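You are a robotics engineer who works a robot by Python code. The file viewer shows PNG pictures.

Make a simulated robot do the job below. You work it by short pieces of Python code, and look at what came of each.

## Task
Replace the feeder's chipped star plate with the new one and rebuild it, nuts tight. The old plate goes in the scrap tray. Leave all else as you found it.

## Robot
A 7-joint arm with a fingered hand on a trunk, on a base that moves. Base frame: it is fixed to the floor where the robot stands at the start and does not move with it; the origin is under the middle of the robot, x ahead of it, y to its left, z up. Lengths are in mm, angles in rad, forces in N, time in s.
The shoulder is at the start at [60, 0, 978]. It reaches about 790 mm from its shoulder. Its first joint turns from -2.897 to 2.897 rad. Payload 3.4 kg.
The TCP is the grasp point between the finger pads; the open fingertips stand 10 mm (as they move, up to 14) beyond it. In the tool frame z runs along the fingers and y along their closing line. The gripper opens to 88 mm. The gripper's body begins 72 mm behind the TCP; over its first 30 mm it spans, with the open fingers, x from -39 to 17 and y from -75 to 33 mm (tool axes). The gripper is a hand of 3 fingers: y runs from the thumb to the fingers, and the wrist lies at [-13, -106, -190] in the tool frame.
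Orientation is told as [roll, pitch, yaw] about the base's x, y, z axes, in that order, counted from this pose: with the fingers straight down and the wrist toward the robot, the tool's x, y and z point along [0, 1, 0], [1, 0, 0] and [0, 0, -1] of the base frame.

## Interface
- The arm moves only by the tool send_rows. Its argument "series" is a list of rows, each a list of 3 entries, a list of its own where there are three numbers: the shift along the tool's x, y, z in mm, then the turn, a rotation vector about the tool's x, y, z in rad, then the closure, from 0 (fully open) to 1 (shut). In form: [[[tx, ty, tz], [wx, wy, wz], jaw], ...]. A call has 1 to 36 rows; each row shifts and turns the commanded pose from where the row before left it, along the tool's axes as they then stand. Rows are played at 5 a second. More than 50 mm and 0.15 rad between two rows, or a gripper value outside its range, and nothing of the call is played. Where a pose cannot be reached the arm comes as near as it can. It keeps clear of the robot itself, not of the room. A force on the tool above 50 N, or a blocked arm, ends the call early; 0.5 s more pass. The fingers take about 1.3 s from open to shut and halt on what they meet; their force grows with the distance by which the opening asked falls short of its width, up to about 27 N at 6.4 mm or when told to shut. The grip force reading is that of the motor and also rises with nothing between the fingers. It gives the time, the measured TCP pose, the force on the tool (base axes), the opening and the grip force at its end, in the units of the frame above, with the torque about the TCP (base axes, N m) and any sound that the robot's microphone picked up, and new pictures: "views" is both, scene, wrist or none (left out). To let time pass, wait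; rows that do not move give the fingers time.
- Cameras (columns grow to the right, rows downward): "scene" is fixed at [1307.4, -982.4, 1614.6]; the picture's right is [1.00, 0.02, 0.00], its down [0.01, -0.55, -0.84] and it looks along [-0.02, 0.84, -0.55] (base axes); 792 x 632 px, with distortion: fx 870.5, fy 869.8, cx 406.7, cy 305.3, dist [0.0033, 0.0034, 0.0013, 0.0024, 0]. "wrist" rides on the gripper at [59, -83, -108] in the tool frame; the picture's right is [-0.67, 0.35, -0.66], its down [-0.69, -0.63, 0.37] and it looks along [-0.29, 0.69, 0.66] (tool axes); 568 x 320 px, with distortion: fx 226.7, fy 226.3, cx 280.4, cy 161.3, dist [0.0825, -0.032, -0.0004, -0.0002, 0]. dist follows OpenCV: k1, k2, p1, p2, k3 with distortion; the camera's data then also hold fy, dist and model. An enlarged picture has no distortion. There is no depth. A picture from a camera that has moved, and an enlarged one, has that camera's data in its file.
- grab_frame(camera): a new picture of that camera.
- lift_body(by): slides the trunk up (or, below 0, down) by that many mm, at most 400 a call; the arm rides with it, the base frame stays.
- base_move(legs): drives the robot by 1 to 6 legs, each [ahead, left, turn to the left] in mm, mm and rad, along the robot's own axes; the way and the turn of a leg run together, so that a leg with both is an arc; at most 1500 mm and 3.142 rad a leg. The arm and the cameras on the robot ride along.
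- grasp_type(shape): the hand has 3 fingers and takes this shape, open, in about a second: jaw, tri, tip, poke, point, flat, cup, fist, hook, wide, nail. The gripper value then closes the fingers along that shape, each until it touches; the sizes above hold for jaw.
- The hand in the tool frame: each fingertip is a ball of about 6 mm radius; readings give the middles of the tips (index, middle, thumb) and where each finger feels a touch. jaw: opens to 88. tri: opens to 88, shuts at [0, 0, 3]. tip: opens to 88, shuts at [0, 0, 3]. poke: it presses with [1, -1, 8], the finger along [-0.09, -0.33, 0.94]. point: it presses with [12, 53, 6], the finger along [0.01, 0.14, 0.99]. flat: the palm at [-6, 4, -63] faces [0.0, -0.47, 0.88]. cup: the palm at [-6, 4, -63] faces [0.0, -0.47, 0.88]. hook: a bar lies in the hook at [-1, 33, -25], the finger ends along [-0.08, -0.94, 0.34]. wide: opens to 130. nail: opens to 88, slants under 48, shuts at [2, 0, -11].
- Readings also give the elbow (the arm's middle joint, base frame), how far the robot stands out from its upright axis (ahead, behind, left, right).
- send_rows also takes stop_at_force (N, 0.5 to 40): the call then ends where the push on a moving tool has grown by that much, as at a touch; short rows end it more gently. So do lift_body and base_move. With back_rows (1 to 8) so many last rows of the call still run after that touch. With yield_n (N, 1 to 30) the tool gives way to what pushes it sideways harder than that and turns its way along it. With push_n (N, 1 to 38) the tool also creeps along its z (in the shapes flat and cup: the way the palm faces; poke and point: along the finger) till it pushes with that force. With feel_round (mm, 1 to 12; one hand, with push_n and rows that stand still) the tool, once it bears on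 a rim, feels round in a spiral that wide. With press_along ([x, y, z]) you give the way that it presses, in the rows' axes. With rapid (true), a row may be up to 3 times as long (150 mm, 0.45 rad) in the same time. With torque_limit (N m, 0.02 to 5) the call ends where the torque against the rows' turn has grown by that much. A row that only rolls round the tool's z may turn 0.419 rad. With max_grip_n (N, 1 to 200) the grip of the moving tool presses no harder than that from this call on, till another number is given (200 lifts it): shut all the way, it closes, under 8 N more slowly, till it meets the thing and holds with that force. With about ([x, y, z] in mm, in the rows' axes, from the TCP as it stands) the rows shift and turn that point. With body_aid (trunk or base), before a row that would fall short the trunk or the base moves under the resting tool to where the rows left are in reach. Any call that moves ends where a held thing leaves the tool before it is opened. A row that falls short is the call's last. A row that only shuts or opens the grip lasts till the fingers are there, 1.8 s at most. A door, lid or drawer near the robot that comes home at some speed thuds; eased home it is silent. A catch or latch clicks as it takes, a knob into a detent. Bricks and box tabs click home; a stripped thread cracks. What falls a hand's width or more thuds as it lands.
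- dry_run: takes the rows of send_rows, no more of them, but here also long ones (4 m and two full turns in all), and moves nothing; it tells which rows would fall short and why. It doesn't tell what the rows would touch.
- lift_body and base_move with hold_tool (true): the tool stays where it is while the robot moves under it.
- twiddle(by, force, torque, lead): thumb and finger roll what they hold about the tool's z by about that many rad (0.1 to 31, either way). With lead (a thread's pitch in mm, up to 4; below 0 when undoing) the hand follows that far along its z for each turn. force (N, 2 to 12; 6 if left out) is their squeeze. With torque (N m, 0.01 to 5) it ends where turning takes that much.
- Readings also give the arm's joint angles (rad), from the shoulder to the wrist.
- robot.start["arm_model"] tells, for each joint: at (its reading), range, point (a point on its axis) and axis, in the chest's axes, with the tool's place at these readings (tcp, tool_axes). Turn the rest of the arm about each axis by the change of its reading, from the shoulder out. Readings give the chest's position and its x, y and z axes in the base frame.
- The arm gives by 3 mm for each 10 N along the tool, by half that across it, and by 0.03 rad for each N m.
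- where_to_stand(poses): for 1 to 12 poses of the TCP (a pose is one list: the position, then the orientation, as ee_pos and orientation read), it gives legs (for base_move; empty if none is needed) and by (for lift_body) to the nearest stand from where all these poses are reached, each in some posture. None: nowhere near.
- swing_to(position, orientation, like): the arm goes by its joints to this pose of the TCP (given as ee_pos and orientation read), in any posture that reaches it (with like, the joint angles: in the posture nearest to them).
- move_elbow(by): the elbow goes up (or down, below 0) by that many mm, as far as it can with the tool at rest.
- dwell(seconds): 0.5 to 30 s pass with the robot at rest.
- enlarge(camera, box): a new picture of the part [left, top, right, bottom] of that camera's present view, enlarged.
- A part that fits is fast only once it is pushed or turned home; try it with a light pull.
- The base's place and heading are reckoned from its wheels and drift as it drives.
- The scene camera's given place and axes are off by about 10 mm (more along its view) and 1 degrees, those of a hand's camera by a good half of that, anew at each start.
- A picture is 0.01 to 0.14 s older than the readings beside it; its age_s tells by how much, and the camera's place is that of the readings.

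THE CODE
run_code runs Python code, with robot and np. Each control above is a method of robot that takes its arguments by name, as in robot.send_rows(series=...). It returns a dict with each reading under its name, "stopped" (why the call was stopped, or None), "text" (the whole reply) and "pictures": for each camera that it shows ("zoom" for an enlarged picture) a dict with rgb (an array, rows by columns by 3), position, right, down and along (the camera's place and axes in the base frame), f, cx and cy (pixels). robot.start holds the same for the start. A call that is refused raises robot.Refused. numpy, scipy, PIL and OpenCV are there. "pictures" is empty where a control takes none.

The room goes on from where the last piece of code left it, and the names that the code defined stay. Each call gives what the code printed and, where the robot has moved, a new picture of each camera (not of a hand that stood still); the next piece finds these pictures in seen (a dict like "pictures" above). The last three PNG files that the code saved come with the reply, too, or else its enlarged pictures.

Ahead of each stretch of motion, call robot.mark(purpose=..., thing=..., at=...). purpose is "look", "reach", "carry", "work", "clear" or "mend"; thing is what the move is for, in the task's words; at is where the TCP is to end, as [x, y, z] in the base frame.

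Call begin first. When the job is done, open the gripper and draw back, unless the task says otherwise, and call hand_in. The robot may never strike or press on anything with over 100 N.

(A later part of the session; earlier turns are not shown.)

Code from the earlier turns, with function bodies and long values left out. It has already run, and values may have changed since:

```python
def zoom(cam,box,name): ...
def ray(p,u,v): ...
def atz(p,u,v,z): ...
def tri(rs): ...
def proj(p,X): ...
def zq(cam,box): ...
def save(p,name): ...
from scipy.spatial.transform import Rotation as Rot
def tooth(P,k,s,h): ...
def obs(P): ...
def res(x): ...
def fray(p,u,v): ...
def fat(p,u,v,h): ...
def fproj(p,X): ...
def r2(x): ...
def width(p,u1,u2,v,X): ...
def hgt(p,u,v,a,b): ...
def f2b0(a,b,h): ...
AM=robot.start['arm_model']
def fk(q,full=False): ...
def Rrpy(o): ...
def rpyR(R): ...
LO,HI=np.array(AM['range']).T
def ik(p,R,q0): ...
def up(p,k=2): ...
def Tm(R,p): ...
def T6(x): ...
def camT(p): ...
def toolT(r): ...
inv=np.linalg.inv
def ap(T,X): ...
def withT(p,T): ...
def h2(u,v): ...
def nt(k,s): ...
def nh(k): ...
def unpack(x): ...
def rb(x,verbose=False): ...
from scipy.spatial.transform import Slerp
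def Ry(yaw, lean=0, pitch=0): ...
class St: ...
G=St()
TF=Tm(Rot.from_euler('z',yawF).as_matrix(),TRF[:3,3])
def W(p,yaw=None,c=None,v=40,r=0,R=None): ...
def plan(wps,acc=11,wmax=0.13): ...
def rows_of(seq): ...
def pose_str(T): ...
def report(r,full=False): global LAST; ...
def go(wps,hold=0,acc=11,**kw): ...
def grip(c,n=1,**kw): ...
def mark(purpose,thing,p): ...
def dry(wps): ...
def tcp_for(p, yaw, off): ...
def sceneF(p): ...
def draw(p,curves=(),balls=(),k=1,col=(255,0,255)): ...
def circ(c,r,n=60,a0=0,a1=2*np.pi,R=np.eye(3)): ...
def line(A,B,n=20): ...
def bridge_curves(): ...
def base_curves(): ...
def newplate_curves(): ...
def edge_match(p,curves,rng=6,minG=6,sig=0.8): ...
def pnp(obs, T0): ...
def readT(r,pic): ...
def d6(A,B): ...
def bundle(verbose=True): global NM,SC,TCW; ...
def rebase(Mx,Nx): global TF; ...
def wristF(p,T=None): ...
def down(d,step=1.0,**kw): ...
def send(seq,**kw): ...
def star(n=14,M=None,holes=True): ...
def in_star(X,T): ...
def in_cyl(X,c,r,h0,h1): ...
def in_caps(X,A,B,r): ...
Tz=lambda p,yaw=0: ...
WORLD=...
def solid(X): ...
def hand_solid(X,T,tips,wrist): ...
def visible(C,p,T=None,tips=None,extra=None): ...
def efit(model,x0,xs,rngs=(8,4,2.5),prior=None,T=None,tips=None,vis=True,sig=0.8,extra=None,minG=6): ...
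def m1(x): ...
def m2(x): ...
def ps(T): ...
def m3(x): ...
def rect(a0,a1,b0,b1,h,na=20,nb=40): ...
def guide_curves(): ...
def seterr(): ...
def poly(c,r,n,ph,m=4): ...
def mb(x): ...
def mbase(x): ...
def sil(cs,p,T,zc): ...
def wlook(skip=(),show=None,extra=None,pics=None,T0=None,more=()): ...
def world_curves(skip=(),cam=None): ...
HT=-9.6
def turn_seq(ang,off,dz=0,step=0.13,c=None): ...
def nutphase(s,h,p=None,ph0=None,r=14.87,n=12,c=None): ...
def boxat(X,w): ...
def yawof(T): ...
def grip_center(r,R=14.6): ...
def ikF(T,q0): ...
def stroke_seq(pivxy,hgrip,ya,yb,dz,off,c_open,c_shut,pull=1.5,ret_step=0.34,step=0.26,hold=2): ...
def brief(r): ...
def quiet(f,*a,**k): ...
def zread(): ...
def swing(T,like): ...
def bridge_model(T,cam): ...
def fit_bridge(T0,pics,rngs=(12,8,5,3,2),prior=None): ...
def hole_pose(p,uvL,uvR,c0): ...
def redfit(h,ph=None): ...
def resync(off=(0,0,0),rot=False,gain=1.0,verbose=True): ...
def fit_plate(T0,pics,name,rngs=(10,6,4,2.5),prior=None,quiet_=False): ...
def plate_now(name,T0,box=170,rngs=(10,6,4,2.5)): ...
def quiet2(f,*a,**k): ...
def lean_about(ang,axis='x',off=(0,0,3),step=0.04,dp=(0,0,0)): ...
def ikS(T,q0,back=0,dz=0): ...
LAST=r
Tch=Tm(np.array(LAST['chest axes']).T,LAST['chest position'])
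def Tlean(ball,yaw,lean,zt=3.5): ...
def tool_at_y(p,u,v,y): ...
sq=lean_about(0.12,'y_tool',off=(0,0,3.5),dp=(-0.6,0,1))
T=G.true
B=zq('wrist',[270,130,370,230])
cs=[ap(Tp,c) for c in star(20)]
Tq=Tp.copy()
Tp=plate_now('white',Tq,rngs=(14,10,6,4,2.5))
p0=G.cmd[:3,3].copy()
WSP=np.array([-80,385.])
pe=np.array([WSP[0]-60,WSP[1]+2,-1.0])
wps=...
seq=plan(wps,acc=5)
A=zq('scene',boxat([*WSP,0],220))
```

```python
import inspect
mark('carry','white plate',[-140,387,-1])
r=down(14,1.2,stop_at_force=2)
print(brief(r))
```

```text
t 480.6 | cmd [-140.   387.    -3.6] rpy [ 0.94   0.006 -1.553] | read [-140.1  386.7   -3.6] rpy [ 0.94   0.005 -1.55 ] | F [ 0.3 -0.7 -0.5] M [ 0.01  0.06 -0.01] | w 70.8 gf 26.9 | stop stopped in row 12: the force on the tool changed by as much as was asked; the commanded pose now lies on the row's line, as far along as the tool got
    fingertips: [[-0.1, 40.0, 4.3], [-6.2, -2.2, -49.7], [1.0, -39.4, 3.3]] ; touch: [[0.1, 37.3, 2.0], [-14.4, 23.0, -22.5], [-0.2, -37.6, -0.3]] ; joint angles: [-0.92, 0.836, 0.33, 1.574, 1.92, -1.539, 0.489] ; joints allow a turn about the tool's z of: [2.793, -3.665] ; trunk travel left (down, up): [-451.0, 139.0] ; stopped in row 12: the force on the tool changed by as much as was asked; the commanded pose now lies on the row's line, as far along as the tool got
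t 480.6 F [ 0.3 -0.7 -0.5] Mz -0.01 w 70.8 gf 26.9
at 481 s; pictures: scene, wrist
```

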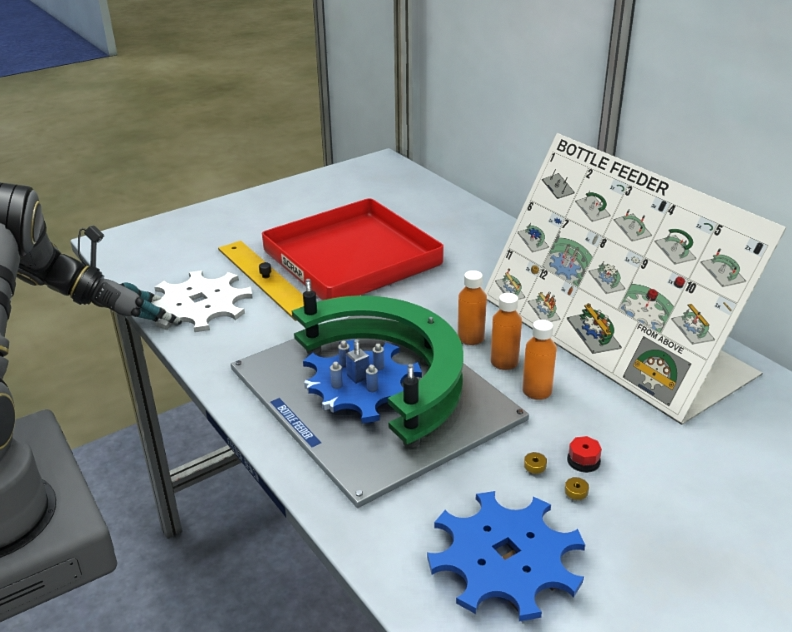

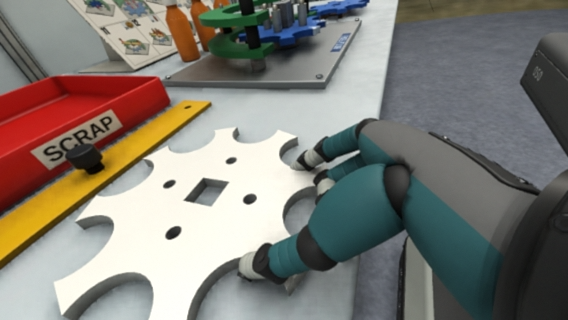

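```python
WORLD['plates']['white']=Tz([-80,385,-0.05])
Tw=plate_now('white',Tz([-80,385,-0.05]))
save(G.A,'a.png')
print(G.true[:3,3]-G.cmd[:3,3])
```

```text
white [-78.  385.3  -1.1] rpy [ 0.003 -0.     0.025] [0.025 0.027 0.021 0.    0.    0.   ] (277, 257, 0.18)
   hand [-141.   385.2   -2.2] rpy [ 0.944  0.002 -1.55 ] plate in hand [37.8  1.2 50.3] rel tilt [-0.752  0.716  1.447]
[-0.988 -1.809  1.364]
at 481 s; pictures: a.png
```

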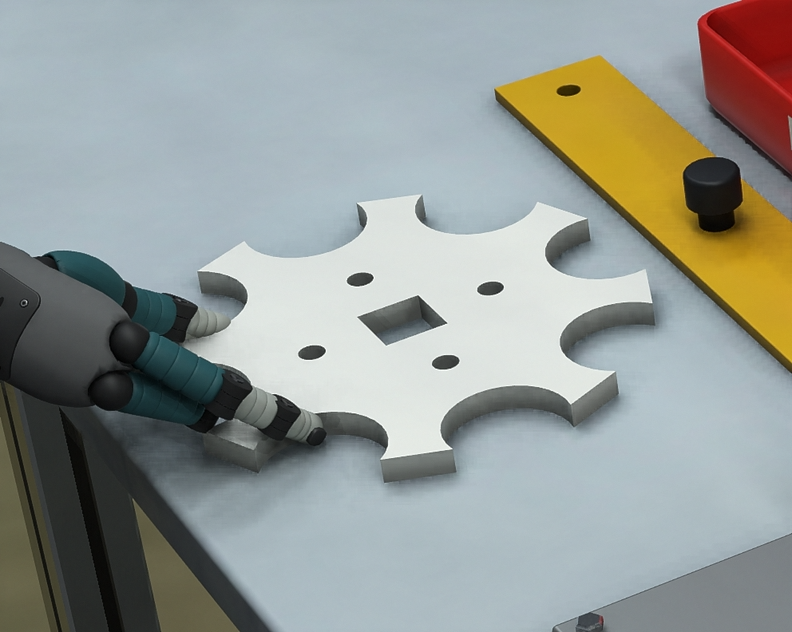

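```python
WPUT=G.cmd.copy();WPUT_true=G.true.copy();WPUT_plate=Tw.copy()
mark('clear','white plate',G.cmd[:3,3]+[0,0,60])
r=robot.grasp_type(shape='tip');G.c=0;report(r)
Tw=plate_now('white',Tw)
save(G.A,'a.png')
# look at the old plate and spacers
B=zq('scene',boxat([-10,0,45],132));save(B,'b.png')
```

```text
t 481.5 | cmd [-140.   387.    -3.6] rpy [ 0.94   0.006 -1.553] | read [-139.7  386.9   -3.5] rpy [ 0.941  0.005 -1.55 ] | F [ 0.  -0.1  0.6] M [-0.    0.03 -0.04] | w 76.1 gf 0.1 | stop None
    fingertips: [[-0.1, 45.2, 3.1], [-6.8, -3.1, -49.3], [-0.1, -45.3, 2.6]] ; joint angles: [-0.92, 0.838, 0.33, 1.571, 1.918, -1.541, 0.49] ; trunk travel left (down, up): [-451.0, 139.0]
white [-78.5 383.2  -0.4] rpy [0.001 0.    0.045] [0.024 0.027 0.021 0.    0.    0.   ] (272, 259, 0.16)
   hand [-140.7  383.9   -1.3] rpy [ 0.945  0.002 -1.55 ] plate in hand [37.1  2.  49.9] rel tilt [-0.763  0.713  1.466]
at 482 s; pictures: scene, wrist, a.png, b.png
```

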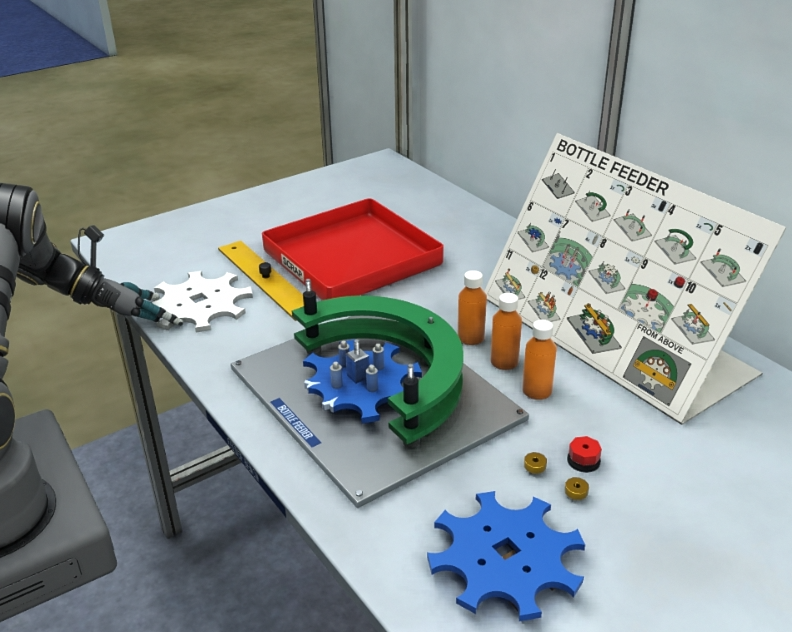

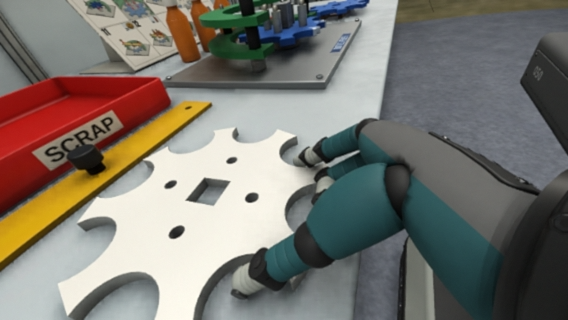

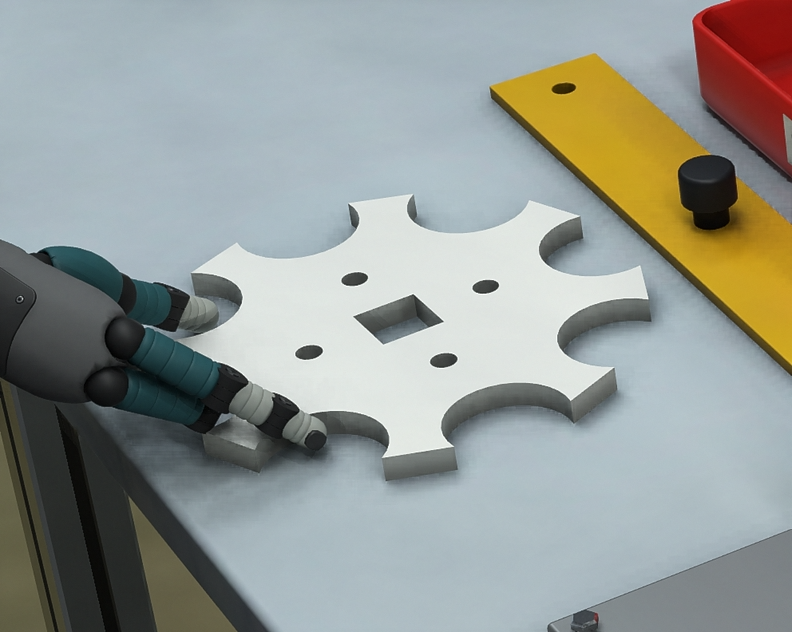

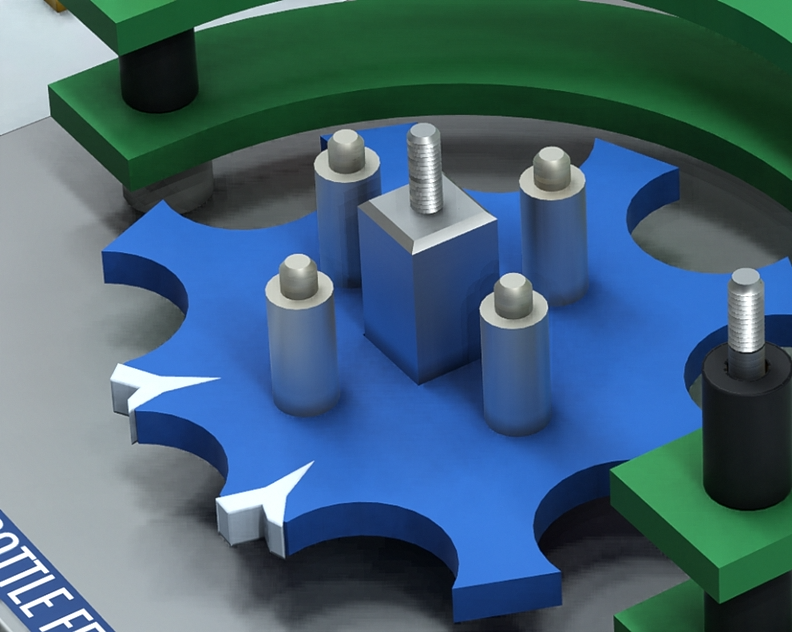

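```python
import time
r0=robot.enlarge(camera='scene',box=boxat([217,362,0],220));print(r0['text'])
save(r0['pictures']['zoom'],'a.png')
print(LO,HI)
print(Tch.round(3))
print(AM)
```

```text
3.59 times; it has an f, cx and cy of its own
[-2.862 -1.466 -2.566  0.035 -2.862 -2.007 -3.002] [2.862 2.059 2.566 2.566 2.862 2.007 3.002]
[[   0.828   -0.561   -0.001  704.2  ]
 [   0.561    0.828    0.    -280.2  ]
 [   0.001   -0.       1.     976.4  ]
 [   0.       0.       0.       1.   ]]
{'at': [0.77458, -0.19356, -0.26965, 1.77552, 0.52779, 1.24529, -1.14145], 'range': [[-2.86234, 2.86234], [-1.46608, 2.05949], [-2.56563, 2.56563], [0.03491, 2.56563], [-2.86234, 2.86234], [-2.00713, 2.00713], [-3.00197, 3.00197]], 'point': [[60.6, -0.2, -153.2], [60.7, -0.2, 0.3], [50.0, 10.3, 77.0], [41.9, 5.5, 262.2], [91.2, -81.5, 294.5], [198.3, -263.5, 290.6], [240.4, -263.5, 234.7]], 'axis': [[-0.0007, 0.0002, -1.0], [0.6995, 0.7147, -0.0004], [-0.1367, 0.1343, 0.9815], [0.8611, 0.506, 0.0507], [0.5073, -0.8615, -0.0186], [0.7266, 0.4161, 0.5467], [0.6012, 0.0002, -0.7991]], 'slides': [False, False, False, False, False, False, False], 'tcp': [304.1, -250.8, 100.7], 'tool_axes': [[0.0, 1.0, 0.0002], [1.0, 0.0, -0.0008], [-0.0008, 0.0002, -1.0]]}
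at 482 s; pictures: a.png
```

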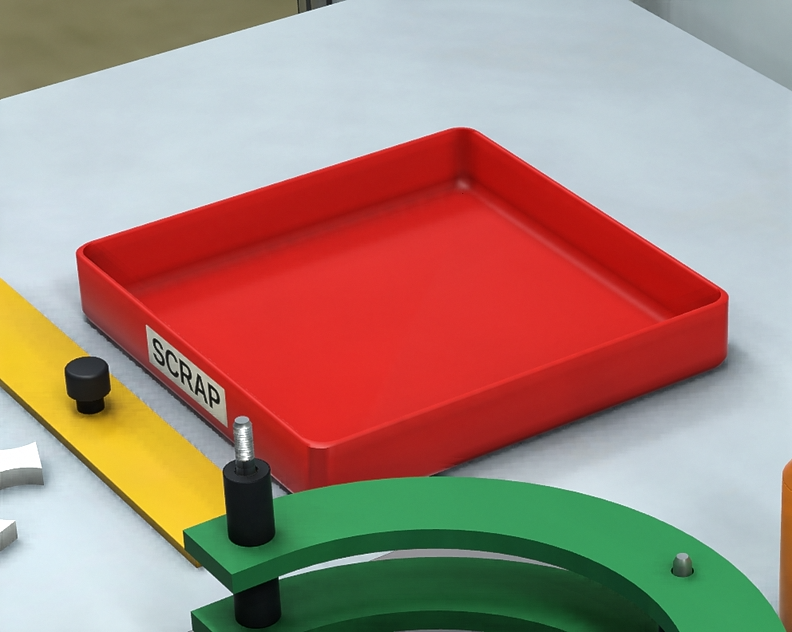

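```python
pz=sceneF(r0['pictures']['zoom'])
# rim outer outline fit
def traym(x):
    T=Tz([x[0],x[1],x[2]],x[3]);L,Wd=x[4],x[5]
    cs=[line([-L+15,Wd,0],[L-15,Wd,0],30),line([L,-Wd+15,0],[L,Wd-15,0],30),
        line([-L+15,-Wd,0],[L-15,-Wd,0],30),line([-L,-Wd+15,0],[-L,Wd-15,0],30),
        line([0,-Wd,HT-x[2]],[L-15,-Wd,HT-x[2]],20)]
    return [(pz,[ap(T,c) for c in cs])]
x,sd,q=efit(traym,[217,362,27,0,124.5,126],[1,1,1,.01,1,1],rngs=(12,8,4,2.5),vis=False,minG=3)
print(x.round(2),sd.round(2),q)
save(draw(pz,traym(x)[0][1]),'a.png')
TRAY=x.copy()
qf=np.array([-0.27,-0.03,-0.14,2.24,1.87,-0.75,-0.31]);qn=np.array([0.1,-0.28,-0.08,2.04,0.17,0.75,-0.32])
def plate_grip(c,yawp,lean,top):  # c plate centre, yawp = direction from hand to plate centre
    u=np.array([np.cos(yawp),np.sin(yawp)]);return Tlean([*(np.array(c)-59*u),top-4],yawp-np.pi/2,lean)
for nm,T in [('old',plate_grip([0,0],np.pi/4,.72,34)),('old',plate_grip([0,0],np.pi/4,.94,34)),('old up',plate_grip([0,0],np.pi/4,.94,160)),('tray up',plate_grip([225,370],np.pi/4,.94,160)),('tray',plate_grip([225,370],np.pi/4,.94,5)),('tray',plate_grip([225,370],np.pi/4,.6,5)),('new',plate_grip([-26,-350],0,.72,17)),('new',plate_grip([-26,-350],0,.94,17)),('new-45',plate_grip([-26,-350],-np.pi/4,.94,17)),('shaft',plate_grip([0,0],0,.94,34))]:
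    for q0 in (qf,qn):
        q,e,el,wr=ikS(T,q0);print(nm,q.round(2),round(e,1),el.round(),wr.round())
```

```text
[215.44 357.04  29.01  -0.   122.99 123.38] [0.09 0.12 0.08 0.   0.04 0.06] (140, 140, 0.05)
old [ 0.02  0.27 -0.43  2.23  2.1   0.46 -1.35] 0.0 [-397.   59.  388.] [-213.  -64.  167.]
old [ 0.02  0.27 -0.43  2.23  2.1   0.46 -1.35] 0.0 [-397.   59.  388.] [-213.  -64.  167.]
old [ 0.13  0.36 -0.39  2.26  2.23  0.76 -1.39] 0.0 [-379.   45.  378.] [-232.  -82.  134.]
old [ 0.17  0.35 -0.36  2.26  2.23  0.75 -1.4 ] 0.0 [-380.   43.  379.] [-232.  -82.  134.]
old up [ 0.05 -0.01 -0.46  2.17  1.62  0.51 -0.77] 0.0 [-468.   62.  406.] [-232.  -82.  260.]
old up [ 0.26 -0.01 -0.25  2.17  1.62  0.51 -0.77] 0.0 [-468.   62.  406.] [-232.  -82.  260.]
tray up [-0.33  0.87  0.25  0.92  2.06 -0.51 -0.94] 0.0 [-286.  149.  288.] [ -7. 288. 260.]
tray up [-0.8   0.98 -0.78  0.92  0.34  0.38  1.48] 0.0 [-312.  219.  271.] [ -7. 287. 260.]
tray [-0.48  1.09 -0.06  1.02  1.55 -0.3  -0.17] 0.0 [-271.  182.  235.] [ -7. 288. 105.]
tray [-0.32  1.11  0.25  1.02  1.35 -0.42 -0.21] 0.0 [-259.  154.  233.] [ -7. 288. 105.]
tray [-0.41  1.32  0.28  0.46  2.17 -0.77 -1.31] 0.0 [-255.  181.  179.] [ 24. 319. 153.]
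tray [-0.3   1.38  0.81  0.46  1.63 -0.87 -1.26] 0.0 [-250.  169.  171.] [ 24. 319. 153.]
new [ 1.17  0.65  0.42  1.73  0.8  -0.19 -0.04] 0.0 [-418.  -86.  334.] [-222. -244.  150.]
new [ 1.    0.61  0.22  1.73  0.46 -0.14  0.4 ] 0.0 [-400.  -70.  339.] [-222. -244.  150.]
new [ 1.53  0.84  0.81  1.81  0.26 -0.38  0.32] 0.0 [-472. -130.  303.] [-249. -244.  117.]
new [ 1.3   0.71  0.51  1.81 -0.03 -0.36  0.81] 0.0 [-436. -104.  324.] [-249. -244.  117.]
new-45 [ 0.12  0.76 -0.39  1.67  1.8  -0.7   0.24] 0.0 [-299.   34.  313.] [-109. -118.  117.]
new-45 [ 0.32  0.72 -0.14  1.67  1.66 -0.82  0.26] 0.0 [-312.    6.  319.] [-109. -118.  117.]
shaft [-0.23  0.24 -0.1   2.4   1.16 -0.79  0.65] 0.0 [-401.   94.  390.] [-223.  106.  134.]
shaft [-0.13  0.24  0.01  2.4   1.16 -0.81  0.64] 0.0 [-400.   88.  390.] [-223.  106.  134.]
at 482 s; pictures: a.png
```

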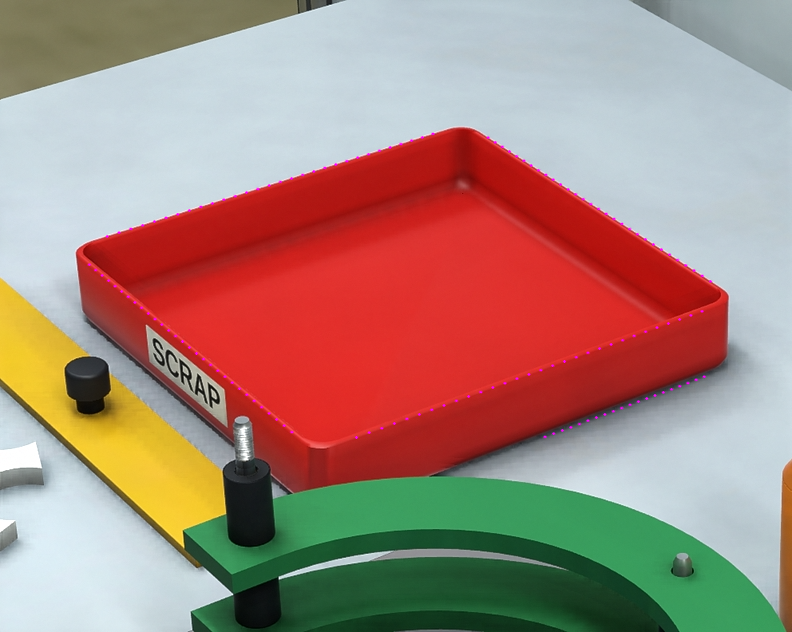

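```python
B=zq('scene',boxat([0,0,55],132));pB=sceneF(B)
def cyl_sil(T,r,z0,z1,cam,n=10):
    c=ap(inv(T),cam);d=np.hypot(c[0],c[1]);th=np.arctan2(c[1],c[0]);dl=np.arccos(min(r/d,1))
    return [ap(T,line([r*np.cos(th+s*dl),r*np.sin(th+s*dl),z0],[r*np.cos(th+s*dl),r*np.sin(th+s*dl),z1],n)) for s in (1,-1)],th
SP=dict(r=7.5,L=32,rp=3.9,lp=7.8,rt=2.5)
def spacer_model(T,cam,S=None,lower=False,upper=True):
    """T: frame at the middle of the body's lower face"""
    S=S or SP
    cs,th=cyl_sil(T,S['r'],2,S['L']-2,cam,14)
    cs+=[ap(T,circ([0,0,0],S['r'],14,th-1.3,th+1.3))]
    if upper:
        cs+=[ap(T,circ([0,0,S['L']],S['r'],22,th-2.2,th+2.2)),ap(T,circ([0,0,S['L']+S['lp']],S['rt'],12))]
        cs+=cyl_sil(T,S['rp'],S['L']+1,S['L']+S['lp']-2.5,cam,4)[0]
    if lower:
        cs+=cyl_sil(T,S['rp'],-S['lp']+2.2,-S['lp']+4.2,cam,3)[0]+[ap(T,circ([0,0,-S['lp']+1.6],S['rp'],8,th-1.2,th+1.2))]
    return cs
SPH={'f':(-35.6,0),'r':(0,-35.6),'l':(0,35.6),'b':(35.6,0)}
def mod(x):
    S=dict(r=x[8],L=x[9],rp=x[10],lp=x[11],rt=x[12])
    return [(pB,sum([spacer_model(Tz([x[2*i],x[2*i+1],34.1]),pB['position'],S) for i in range(4)],[]))]
x,sd,q=efit(mod,[*np.ravel(list(SPH.values())),7.5,32,3.9,7.8,2.5],[1]*13,rngs=(6,4,2.5),vis=False,minG=3)
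print(x.round(2),sd.round(2),q)
save(draw(pB,mod(x)[0][1],k=2)[100:950,400:1300],'a.png')
```

```text
[-35.82  -0.07   0.29 -35.6   -0.43  35.59  35.37   0.51   7.87  31.66   4.4    7.91   2.96] [0.02 0.04 0.02 0.03 0.03 0.04 0.03 0.04 0.01 0.03 0.02 0.03 0.02] (310, 308, 0.09)
at 482 s; pictures: a.png
```

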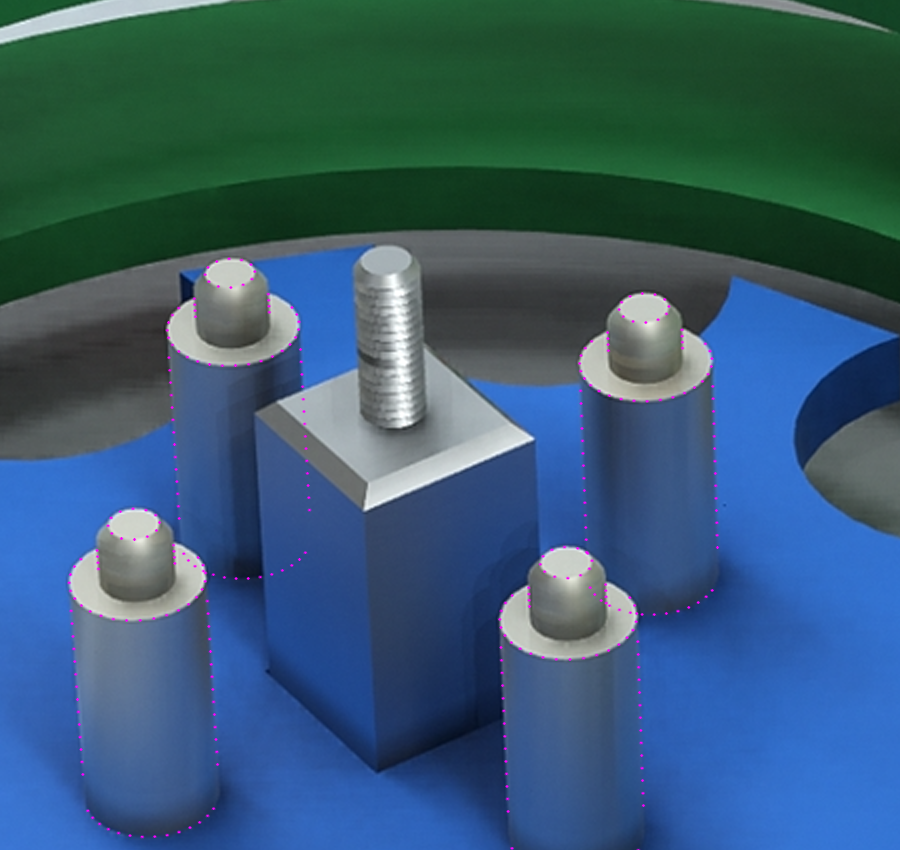

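```python
SP=dict(r=7.87,L=31.7,rp=4.4,lp=7.9,rt=2.96)
SPH={k:np.array(x[2*i:2*i+2]) for i,k in enumerate('frlb')}
WORLD['spacers']={k:np.array([*v,34.1]) for k,v in SPH.items()}
r=LAST
Tch=Tm(np.array(r['chest axes']).T,r['chest position']);print(Tch.round(3))
qnow=np.array(r['joint angles'])
print(pose_str(inv(TF)@Tch@fk(qnow)))
def simswing(qa,qb,n=11):
    for f in np.linspace(0,1,n):
        q=qa+(qb-qa)*f;T,pts=fk(q,True);X=inv(TF)@Tch@T
        print(round(f,1),X[:3,3].round(),'z',X[:3,2].round(2),'cam',ap(X,[59,-83,-108]).round(),'wr',ap(inv(TF)@Tch,pts[5]).round(),'el',ap(inv(TF)@Tch,pts[3]).round())
Ta=G.cmd.copy();Ta[2,3]=120
qa,e,_,_=ikS(Ta,qnow);print(qa.round(2),e)
for yaw in (-1.4,1.4,0):
    Tb=Tm(Ry(yaw),[-36,0,170]);qb,e,_,_=ikS(Tb,qn);print('yaw',yaw,qb.round(2),e)
    simswing(qa,qb)
# flipped branch, continuous
for yaw in (-1.57,-1.2,0):
    q=qa.copy();Tb=Tm(Ry(yaw),[-36,0,100]);sl=Slerp([0,1],Rot.from_matrix([Ta[:3,:3],Tb[:3,:3]]))
    for f in np.linspace(0,1,21):
        q,e,_,_=ikS(Tm(sl(f).as_matrix(),Ta[:3,3]*(1-f)+Tb[:3,3]*f),q)
        if round(f*20)%5==0: print(yaw,f,q.round(2),round(e,1))
```

```text
[[   0.828   -0.561   -0.001  703.3  ]
 [   0.561    0.828    0.001 -279.3  ]
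 [   0.      -0.001    1.     977.7  ]
 [   0.       0.       0.       1.   ]]
[-138.9  385.8   -1.6] rpy [ 0.939  0.004 -1.551]
[-0.89  0.58  0.37  1.54  1.98 -1.66  0.25] 5.278275868637139e-06
yaw -1.4 [-0.38  0.35 -0.37  1.42 -0.53  1.31  1.51] 4.164363058078004e-05
0.0 [-140.  387.  120.] z [ 0.81  0.02 -0.59] cam [-194.  468.  232.] wr [-303.  489.  222.] el [-393.  217.  346.]
0.1 [-61. 415. 159.] z [ 0.9   0.27 -0.35] cam [-154.  461.  265.] wr [-260.  467.  232.] el [-387.  207.  350.]
0.2 [ -5. 440. 204.] z [ 0.86  0.49 -0.14] cam [-122.  451.  295.] wr [-220.  440.  242.] el [-382.  197.  353.]
0.3 [ 28. 459. 239.] z [ 0.73  0.68 -0.04] cam [-97. 438. 317.] wr [-183.  408.  254.] el [-378.  186.  357.]
0.4 [ 45. 467. 252.] z [ 0.57  0.82 -0.06] cam [-75. 423. 329.] wr [-151.  372.  267.] el [-375.  175.  360.]
0.5 [ 53. 455. 241.] z [ 0.42  0.89 -0.19] cam [-53. 403. 331.] wr [-123.  332.  281.] el [-373.  164.  364.]
0.6 [ 57. 415. 211.] z [ 0.3   0.86 -0.4 ] cam [-31. 373. 323.] wr [-100.  290.  295.] el [-372.  153.  367.]
0.7 [ 56. 342. 174.] z [ 0.23  0.74 -0.63] cam [-10. 329. 307.] wr [-83. 245. 311.] el [-372.  142.  370.]
0.8 [ 45. 239. 148.] z [ 0.17  0.54 -0.82] cam [  8. 266. 289.] wr [-71. 198. 327.] el [-373.  130.  374.]
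0.9 [ 16. 119. 144.] z [ 0.1   0.28 -0.95] cam [ 16. 185. 277.] wr [-66. 150. 343.] el [-375.  120.  377.]
1.0 [-36.  -0. 170.] z [-0.  0. -1.] cam [  8.  92. 278.] wr [-67. 102. 360.] el [-378.  109.  380.]
yaw 1.4 [ 0.5   0.63  0.27  0.99  0.48  1.63 -1.71] 5.840659310646974e-05
0.0 [-140.  387.  120.] z [ 0.81  0.02 -0.59] cam [-194.  468.  232.] wr [-303.  489.  222.] el [-393.  217.  346.]
0.1 [-57. 410. 127.] z [ 0.77  0.26 -0.59] cam [-128.  468.  244.] wr [-238.  461.  235.] el [-374.  202.  345.]
0.2 [ 15. 421. 150.] z [ 0.7   0.45 -0.56] cam [-75. 459. 261.] wr [-179.  422.  248.] el [-357.  184.  344.]
0.3 [ 70. 418. 178.] z [ 0.6   0.58 -0.55] cam [-38. 439. 278.] wr [-126.  374.  262.] el [-343.  164.  344.]
0.4 [106. 401. 203.] z [ 0.5   0.64 -0.59] cam [-15. 405. 288.] wr [-82. 317. 275.] el [-332.  142.  343.]
0.5 [124. 368. 216.] z [ 0.41  0.62 -0.67] cam [ -6. 356. 288.] wr [-47. 253. 289.] el [-324.  119.  342.]
0.6 [125. 319. 216.] z [ 0.34  0.55 -0.77] cam [ -6. 291. 280.] wr [-22. 184. 303.] el [-319.   94.  341.]
0.7 [110. 254. 205.] z [ 0.27  0.42 -0.87] cam [-17. 211. 269.] wr [ -9. 111. 317.] el [-318.   69.  340.]
0.8 [ 79. 176. 188.] z [ 0.2   0.27 -0.94] cam [-36. 119. 261.] wr [ -8.  37. 331.] el [-320.   44.  339.]
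0.9 [ 31.  88. 174.] z [ 0.12  0.12 -0.99] cam [-67.  22. 264.] wr [-19. -36. 346.] el [-326.   19.  338.]
1.0 [-36.   0. 170.] z [-0.  0. -1.] cam [-108.  -72.  278.] wr [ -42. -107.  360.] el [-336.   -4.  337.]
yaw 0 [ 0.13  0.09 -0.09  1.73  0.25  0.71 -0.4 ] 1.0510286664620357e-05
0.0 [-140.  387.  120.] z [ 0.81  0.02 -0.59] cam [-194.  468.  232.] wr [-303.  489.  222.] el [-393.  217.  346.]
0.1 [-68. 385. 147.] z [ 0.85  0.17 -0.5 ] cam [-144.  450.  256.] wr [-253.  455.  236.] el [-385.  198.  354.]
0.2 [ -7. 375. 180.] z [ 0.85  0.31 -0.43] cam [-104.  428.  279.] wr [-210.  415.  249.] el [-381.  179.  362.]
0.3 [ 38. 359. 211.] z [ 0.82  0.42 -0.39] cam [-73. 402. 299.] wr [-173.  369.  263.] el [-380.  160.  369.]
0.4 [ 70. 336. 235.] z [ 0.77  0.49 -0.41] cam [-52. 371. 313.] wr [-143.  318.  278.] el [-382.  142.  375.]
0.5 [ 88. 305. 246.] z [ 0.7   0.53 -0.48] cam [-39. 334. 318.] wr [-121.  264.  292.] el [-386.  125.  382.]
0.6 [ 93. 264. 245.] z [ 0.62  0.51 -0.6 ] cam [-35. 291. 315.] wr [-108.  208.  306.] el [-393.  109.  387.]
0.7 [ 85. 212. 231.] z [ 0.52  0.43 -0.74] cam [-40. 240. 306.] wr [-104.  150.  320.] el [-403.   95.  392.]
0.8 [ 63. 149. 210.] z [ 0.38  0.3  -0.87] cam [-55. 183. 294.] wr [-108.   94.  334.] el [-414.   84.  396.]
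0.9 [ 23.  76. 188.] z [ 0.21  0.15 -0.97] cam [-81. 121. 284.] wr [-121.   39.  347.] el [-427.   75.  400.]
1.0 [-36.   0. 170.] z [-0.  0. -1.] cam [-119.   59.  278.] wr [-142.  -13.  360.] el [-441.   68.  403.]
-1.57 0.0 [-0.89  0.58  0.37  1.54  1.98 -1.66  0.25] 0.0
-1.57 0.25 [-0.64  0.34  0.35  1.79  2.13 -1.44 -0.03] 0.0
-1.57 0.5 [-0.42  0.22  0.26  1.86  2.27 -1.29 -0.43] 0.0
-1.57 0.75 [-0.21  0.26  0.17  1.75  2.37 -1.25 -0.87] 0.0
-1.57 1.0 [-0.03  0.45  0.1   1.47  2.43 -1.34 -1.29] 0.0
-1.2 0.0 [-0.89  0.58  0.37  1.54  1.98 -1.66  0.25] 0.0
-1.2 0.25 [-0.64  0.3   0.35  1.85  2.09 -1.39 -0.07] 0.0
-1.2 0.5 [-0.42  0.15  0.25  1.97  2.19 -1.16 -0.53] 0.0
-1.2 0.75 [-0.22  0.16  0.13  1.9   2.3  -1.04 -1.05] 0.0
-1.2 1.0 [-0.03  0.31  0.05  1.68  2.41 -1.05 -1.56] 0.0
0 0.0 [-0.89  0.58  0.37  1.54  1.98 -1.66  0.25] 0.0
0 0.25 [-0.65  0.18  0.33  2.07  1.89 -1.19 -0.13] 0.0
0 0.5 [-0.44 -0.09  0.12  2.31  1.81 -0.65 -0.71] 0.0
0 0.75 [-0.43 -0.09 -0.32  2.22  2.44 -0.25 -2.05] 0.0
0 1.0 [-1.82 -0.42 -1.84  1.89  2.6  -0.53 -2.98] 0.0
at 482 s; pictures: none, as the robot has not moved
```

```python
mark('clear','white plate',[-140,387,120])
r=go([W([-140,387,15],R=G.cmd[:3,:3],v=14),W([-140,387,120],R=G.cmd[:3,:3],v=45)])
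Tw=plate_now('white',Tw)
print(brief(r))
```

```text
t 483.9 | cmd [-140.  387.  120.] rpy [ 0.94   0.006 -1.553] | read [-139.8  387.5  121.9] rpy [ 0.941  0.005 -1.55 ] | F [0.3 0.2 0. ] M [-0.01  0.02 -0.01] | w 78.4 gf 0.1 | stop None
    fingertips: [[0.0, 48.9, 2.3], [-7.0, -3.7, -39.5], [-0.8, -49.9, 1.3]] ; joint angles: [-0.883, 0.581, 0.38, 1.543, 1.977, -1.665, 0.239] ; joints allow a turn about the tool's z of: [2.967, -3.142] ; trunk travel left (down, up): [-451.0, 139.0]
white [-80.3 380.1   0.9] rpy [-0.     0.001  0.079] [0.022 0.028 0.021 0.    0.    0.   ] (421, 394, 0.18)
   hand [-136.9  381.6  120.9] rpy [ 0.94   0.    -1.551] plate in hand [-63.6   2.6 116.4] rel tilt [-0.775  0.702  1.498]
t 483.9 F [0.3 0.2 0. ] Mz -0.01 w 78.4 gf 0.1
at 487 s; pictures: scene, wrist, 524_zoom.png, 525_zoom.png, 526_zoom.png
```

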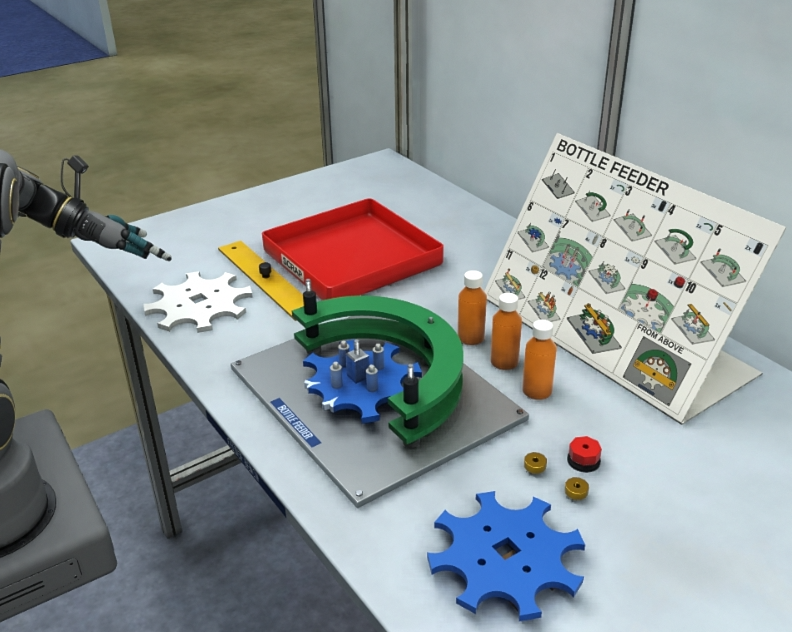

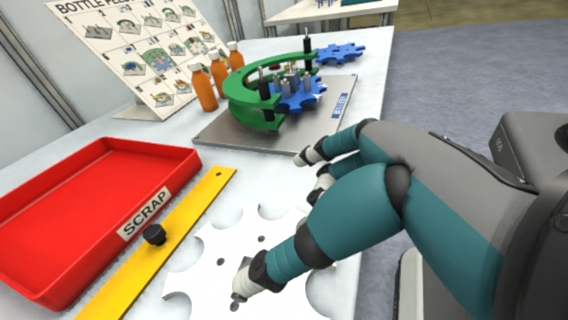

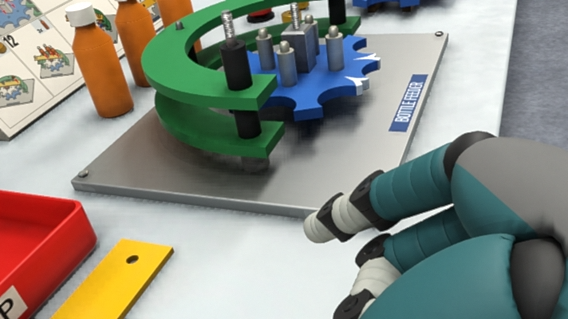

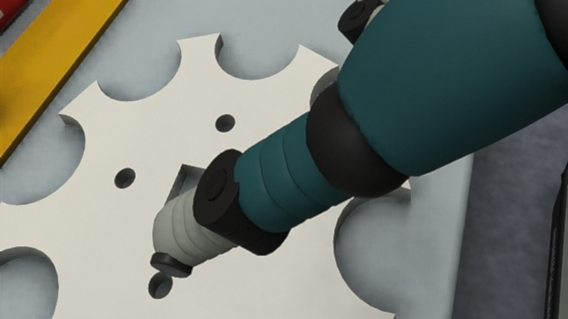

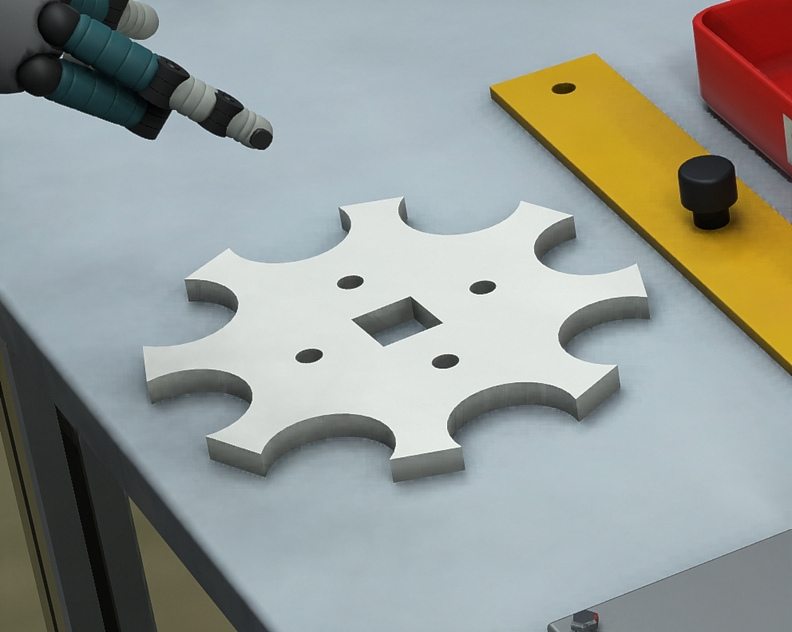

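```python
mark('reach','spacer',[0,35.6,61])
r=robot.grasp_type(shape='jaw');G.c=0
OFFS=np.array([-2,0,3.])
pl=np.array([*SPH['l'],58.])
Tb=Tm(Ry(0),tcp_for([*SPH['l'],165],0,OFFS))
qb,e,_,_=ikS(Tb,qn);print(qb.round(2))
r=swing(Tb,qb)
r=go([W(tcp_for([*SPH['l'],88],0,OFFS),yaw=0,c=0.6,v=35)])
T=wlook(skip=('bridge','old'),show='a.png');seterr()
```

```text
[ 0.05  0.19 -0.06  1.61  0.15  0.7  -0.23]
t 490.7 | cmd [ -0.4  37.6 168. ] rpy [0. 0. 0.] | read [ -1.6  37.2 167.6] rpy [ 0.003 -0.003  0.002] | F [ 0.2 -0.5 -0.1] M [-0.    0.01 -0.01] | w 82.4 gf 0.2 | stop None
    fingertips: [[4.8, 45.7, 3.1], [-9.2, 49.7, 3.9], [-0.8, -49.9, 1.3]] ; joint angles: [0.049, 0.192, -0.059, 1.607, 0.161, 0.707, -0.237] ; trunk travel left (down, up): [-451.0, 139.0]
t 492.4 | cmd [-0.4 37.6 91. ] rpy [0. 0. 0.] | read [ 0.7 37.6 92.1] rpy [ 0.003 -0.003  0.002] | F [-0.1 -0.5  0. ] M [0.05 0.02 0.  ] | w 32.1 gf 0.0 | stop None
    fingertips: [[5.0, 18.9, 2.7], [-9.1, 22.1, 3.8], [-0.3, -19.8, 2.1]] ; joint angles: [0.066, 0.264, -0.037, 1.766, 0.215, 0.478, -0.3] ; joints allow a turn about the tool's z of: [2.269, -1.745] ; trunk travel left (down, up): [-451.0, 139.0]
TRUE [-0.2 37.  91.8] rpy [ 0.001 -0.005  0.001] true-cmd [ 0.25  -0.603  0.838  0.001 -0.005  0.001] | true-read [-0.9 -0.6 -0.3] [-1.1 -0.1  0.1] sd [0.03 0.06 0.06] (176, 171, 0.11) coarse [-2.25  0.    0.  ]
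at 492 s; pictures: scene, wrist, a.png
```

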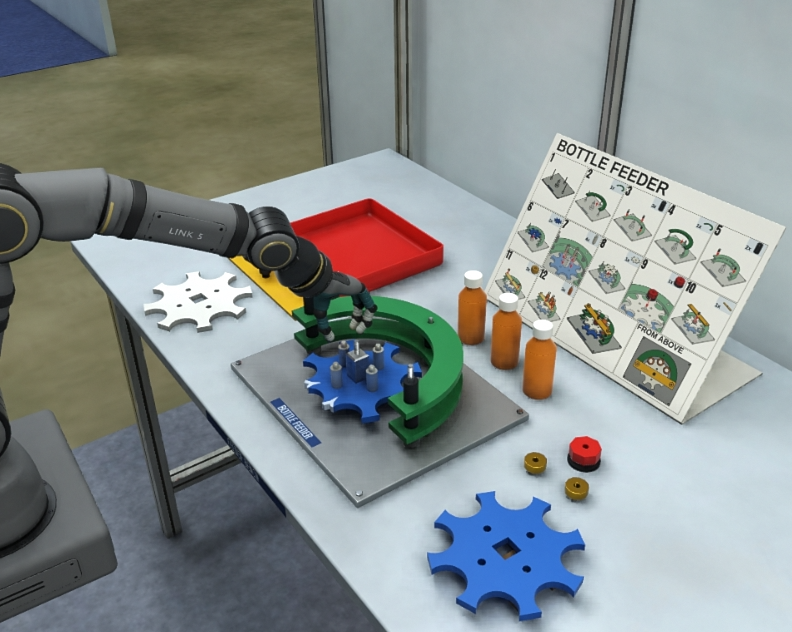

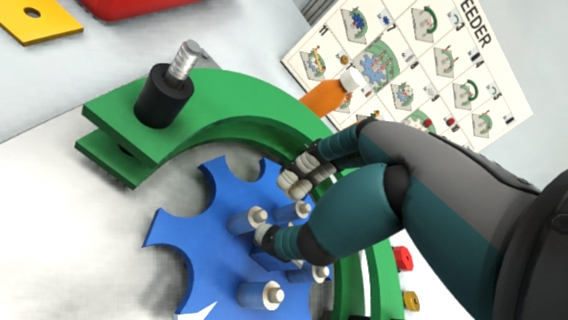

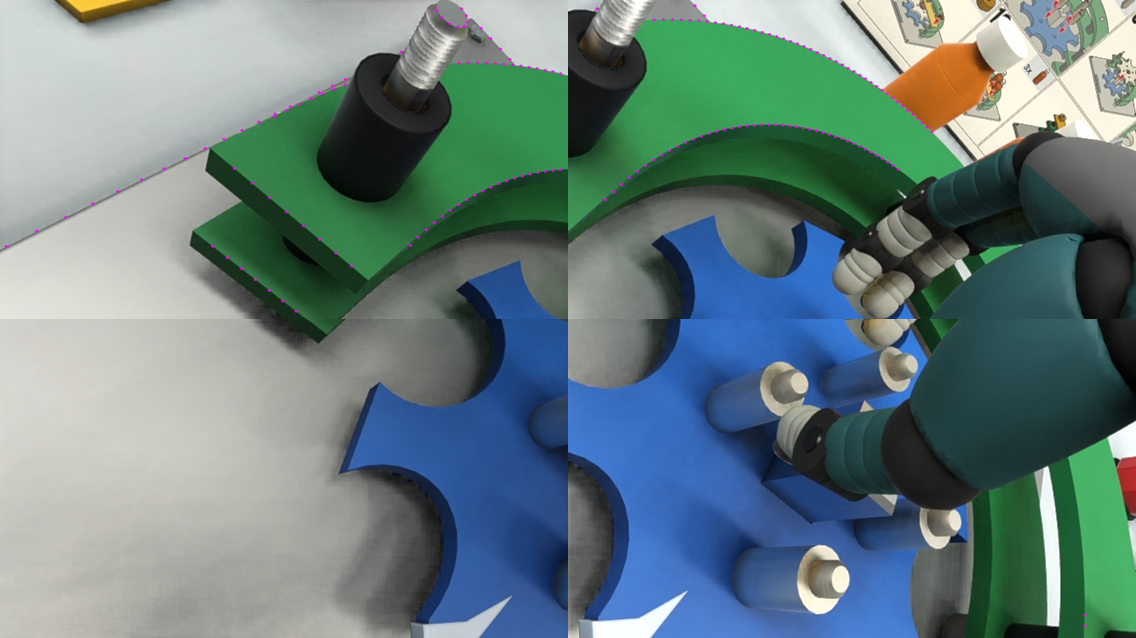

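```python
OFFS=np.array([-2,-0.7,3.])
p=tcp_for([*SPH['l'],58],0,OFFS)-G.err
r=go([W(p,yaw=0,c=0.62,v=20)])
r=grip(1.0,max_grip_n=9)
print(r['text'])
```

```text
t 493.7 | cmd [ 0.  38.2 60.2] rpy [0. 0. 0.] | read [ 1.3 39.7 59.5] rpy [ 0.004 -0.003  0.002] | F [0.1 0.4 1.4] M [-0.02  0.01  0.01] | w 34.5 gf 0.1 | stop None
    fingertips: [[4.8, 22.5, 3.3], [-8.9, 22.9, 2.9], [0.5, -23.5, 1.1]] ; joint angles: [0.086, 0.309, -0.014, 1.812, 0.248, 0.389, -0.34] ; joints allow a turn about the tool's z of: [2.269, -1.92] ; trunk travel left (down, up): [-451.0, 139.0]
t 495.3 | cmd [ 0.  38.2 60.2] rpy [0. 0. 0.] | read [ 1.9 39.5 59.4] rpy [ 0.003 -0.003  0.002] | F [-0.4  0.  -0.7] M [-0.03 -0.03  0.04] | w 8.9 gf 6.5 | stop None
    mean force: [0.22, 0.14, 0.33] ; fingertips: [[5.2, 7.6, 4.2], [-8.3, 7.8, 2.5], [-0.2, -14.3, 2.0]] ; touch: [[3.2, 4.0, 3.9], [-6.4, 5.1, 4.0], [0.4, -9.9, 1.3]] ; joint angles: [0.086, 0.311, -0.014, 1.81, 0.248, 0.389, -0.34] ; joints allow a turn about the tool's z of: [2.269, -1.92] ; trunk travel left (down, up): [-451.0, 139.0]
time: 495.3
ee_pos: [1177.4, 18.6, 890.6]
orientation: [0.003, -0.003, 0.642]
ft_force: [-0.3, -0.2, -0.7]
mean force: [0.22, 0.14, 0.33]
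moment: [-0.01, -0.04, 0.04]
gripper_width: 8.9
gripper_force: 6.5
shape: jaw
fingertips: [[5.2, 7.6, 4.2], [-8.3, 7.8, 2.5], [-0.2, -14.3, 2.0]]
touch: [[3.2, 4.0, 3.9], [-6.4, 5.1, 4.0], [0.4, -9.9, 1.3]]
joint angles: [0.086, 0.311, -0.014, 1.81, 0.248, 0.389, -0.34]
elbow: [852.6, -194.1, 1216.5]
joints allow a turn about the tool's z of: [2.269, -1.92]
trunk travel left (down, up): [-451.0, 139.0]
robot x, y, heading: [704.0, -279.6, 0.595]
stands out: [601.0, 276.0, 273.0, 269.0]
chest position: [702.8, -280.2, 977.2]
chest axes: [[0.8276, 0.5613, 0.0002], [-0.5613, 0.8276, -0.0005], [-0.0004, 0.0003, 1.0]]
at 495 s; pictures: scene, wrist
```

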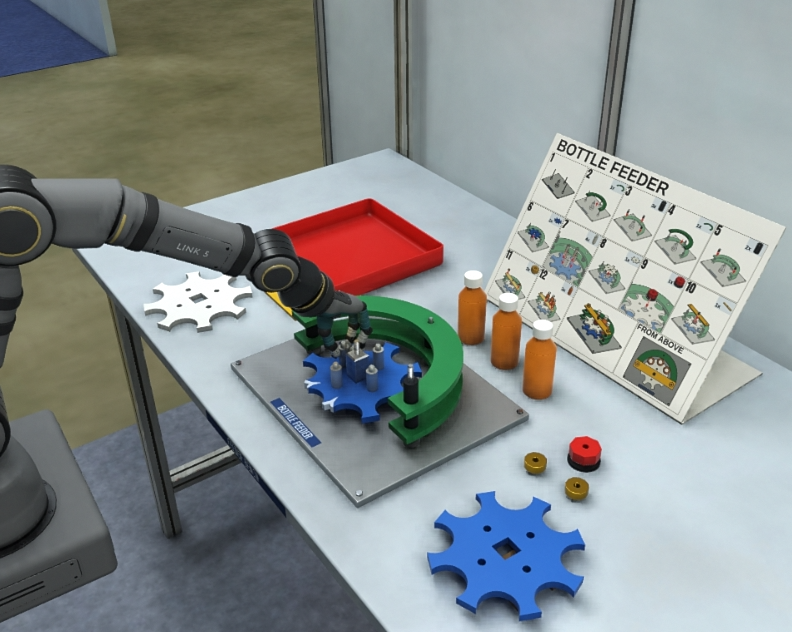

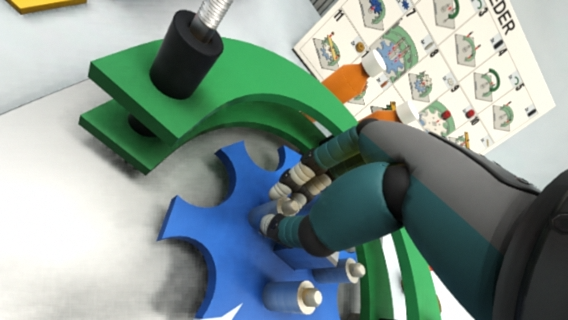

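```python
def fit_spacer(T0,pics,lower=True,rngs=(8,5,3),tips=None,T=None,prior=None,minG=4):
    mod=lambda x:[(p,spacer_model(T0@T6(np.r_[x,0]),p['position'],lower=lower)) for p in pics]
    x,sd,q=efit(mod,np.zeros(5),[1,1,1,.02,.02],rngs=rngs,T=T,tips=tips,prior=prior or (lambda x:np.r_[x[:3]/3,x[3:]/.1]),minG=minG)
    Ts=T0@T6(np.r_[x,0]);return Ts,sd,q
mark('carry','spacer',[-80,416,26])
del WORLD['spacers']['l']
p0=G.cmd[:3,3].copy()
r=go([W(p0+[0,0,10],yaw=0,v=6),W(p0+[0,0,62],yaw=0,v=30)],hold=2)
T=wlook(skip=('bridge',));
WB=[215,155,365,240]
pw=zq('wrist',WB);ps_=zq('scene',boxat(G.true[:3,3]-[0,0,10],132))
save(pw,'a.png');save(ps_,'b.png')
```

```text
t 497.1 | cmd [  0.   38.2 122.2] rpy [0. 0. 0.] | read [  0.1  38.8 121.3] rpy [ 0.003 -0.003  0.002] | F [ 0.1 -0.2  0.1] M [-0.02  0.   -0.02] | w 8.1 gf 8.8 | stop None
    mean force: [0.15, 0.08, -0.12] ; fingertips: [[5.0, 8.0, 2.6], [-10.9, 7.6, 3.0], [-0.2, -14.3, 2.0]] ; touch: [[3.6, 4.8, 2.2], [-6.5, 4.1, 3.7], [-1.7, -8.4, 2.9]] ; joint angles: [0.056, 0.227, -0.047, 1.714, 0.187, 0.565, -0.269] ; joints allow a turn about the tool's z of: [2.094, -1.745] ; trunk travel left (down, up): [-451.0, 139.0]
TRUE [ -0.7  37.2 121.3] rpy [ 0.    -0.006  0.001] true-cmd [-0.757 -1.01  -0.89   0.    -0.006  0.001] | true-read [-0.8 -1.6 -0.1] [-1.1 -0.6 -1.4] sd [0.02 0.04 0.04] (351, 341, 0.18) coarse [-1.5  -0.75 -0.75]
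at 497 s; pictures: scene, wrist, a.png, b.png
```

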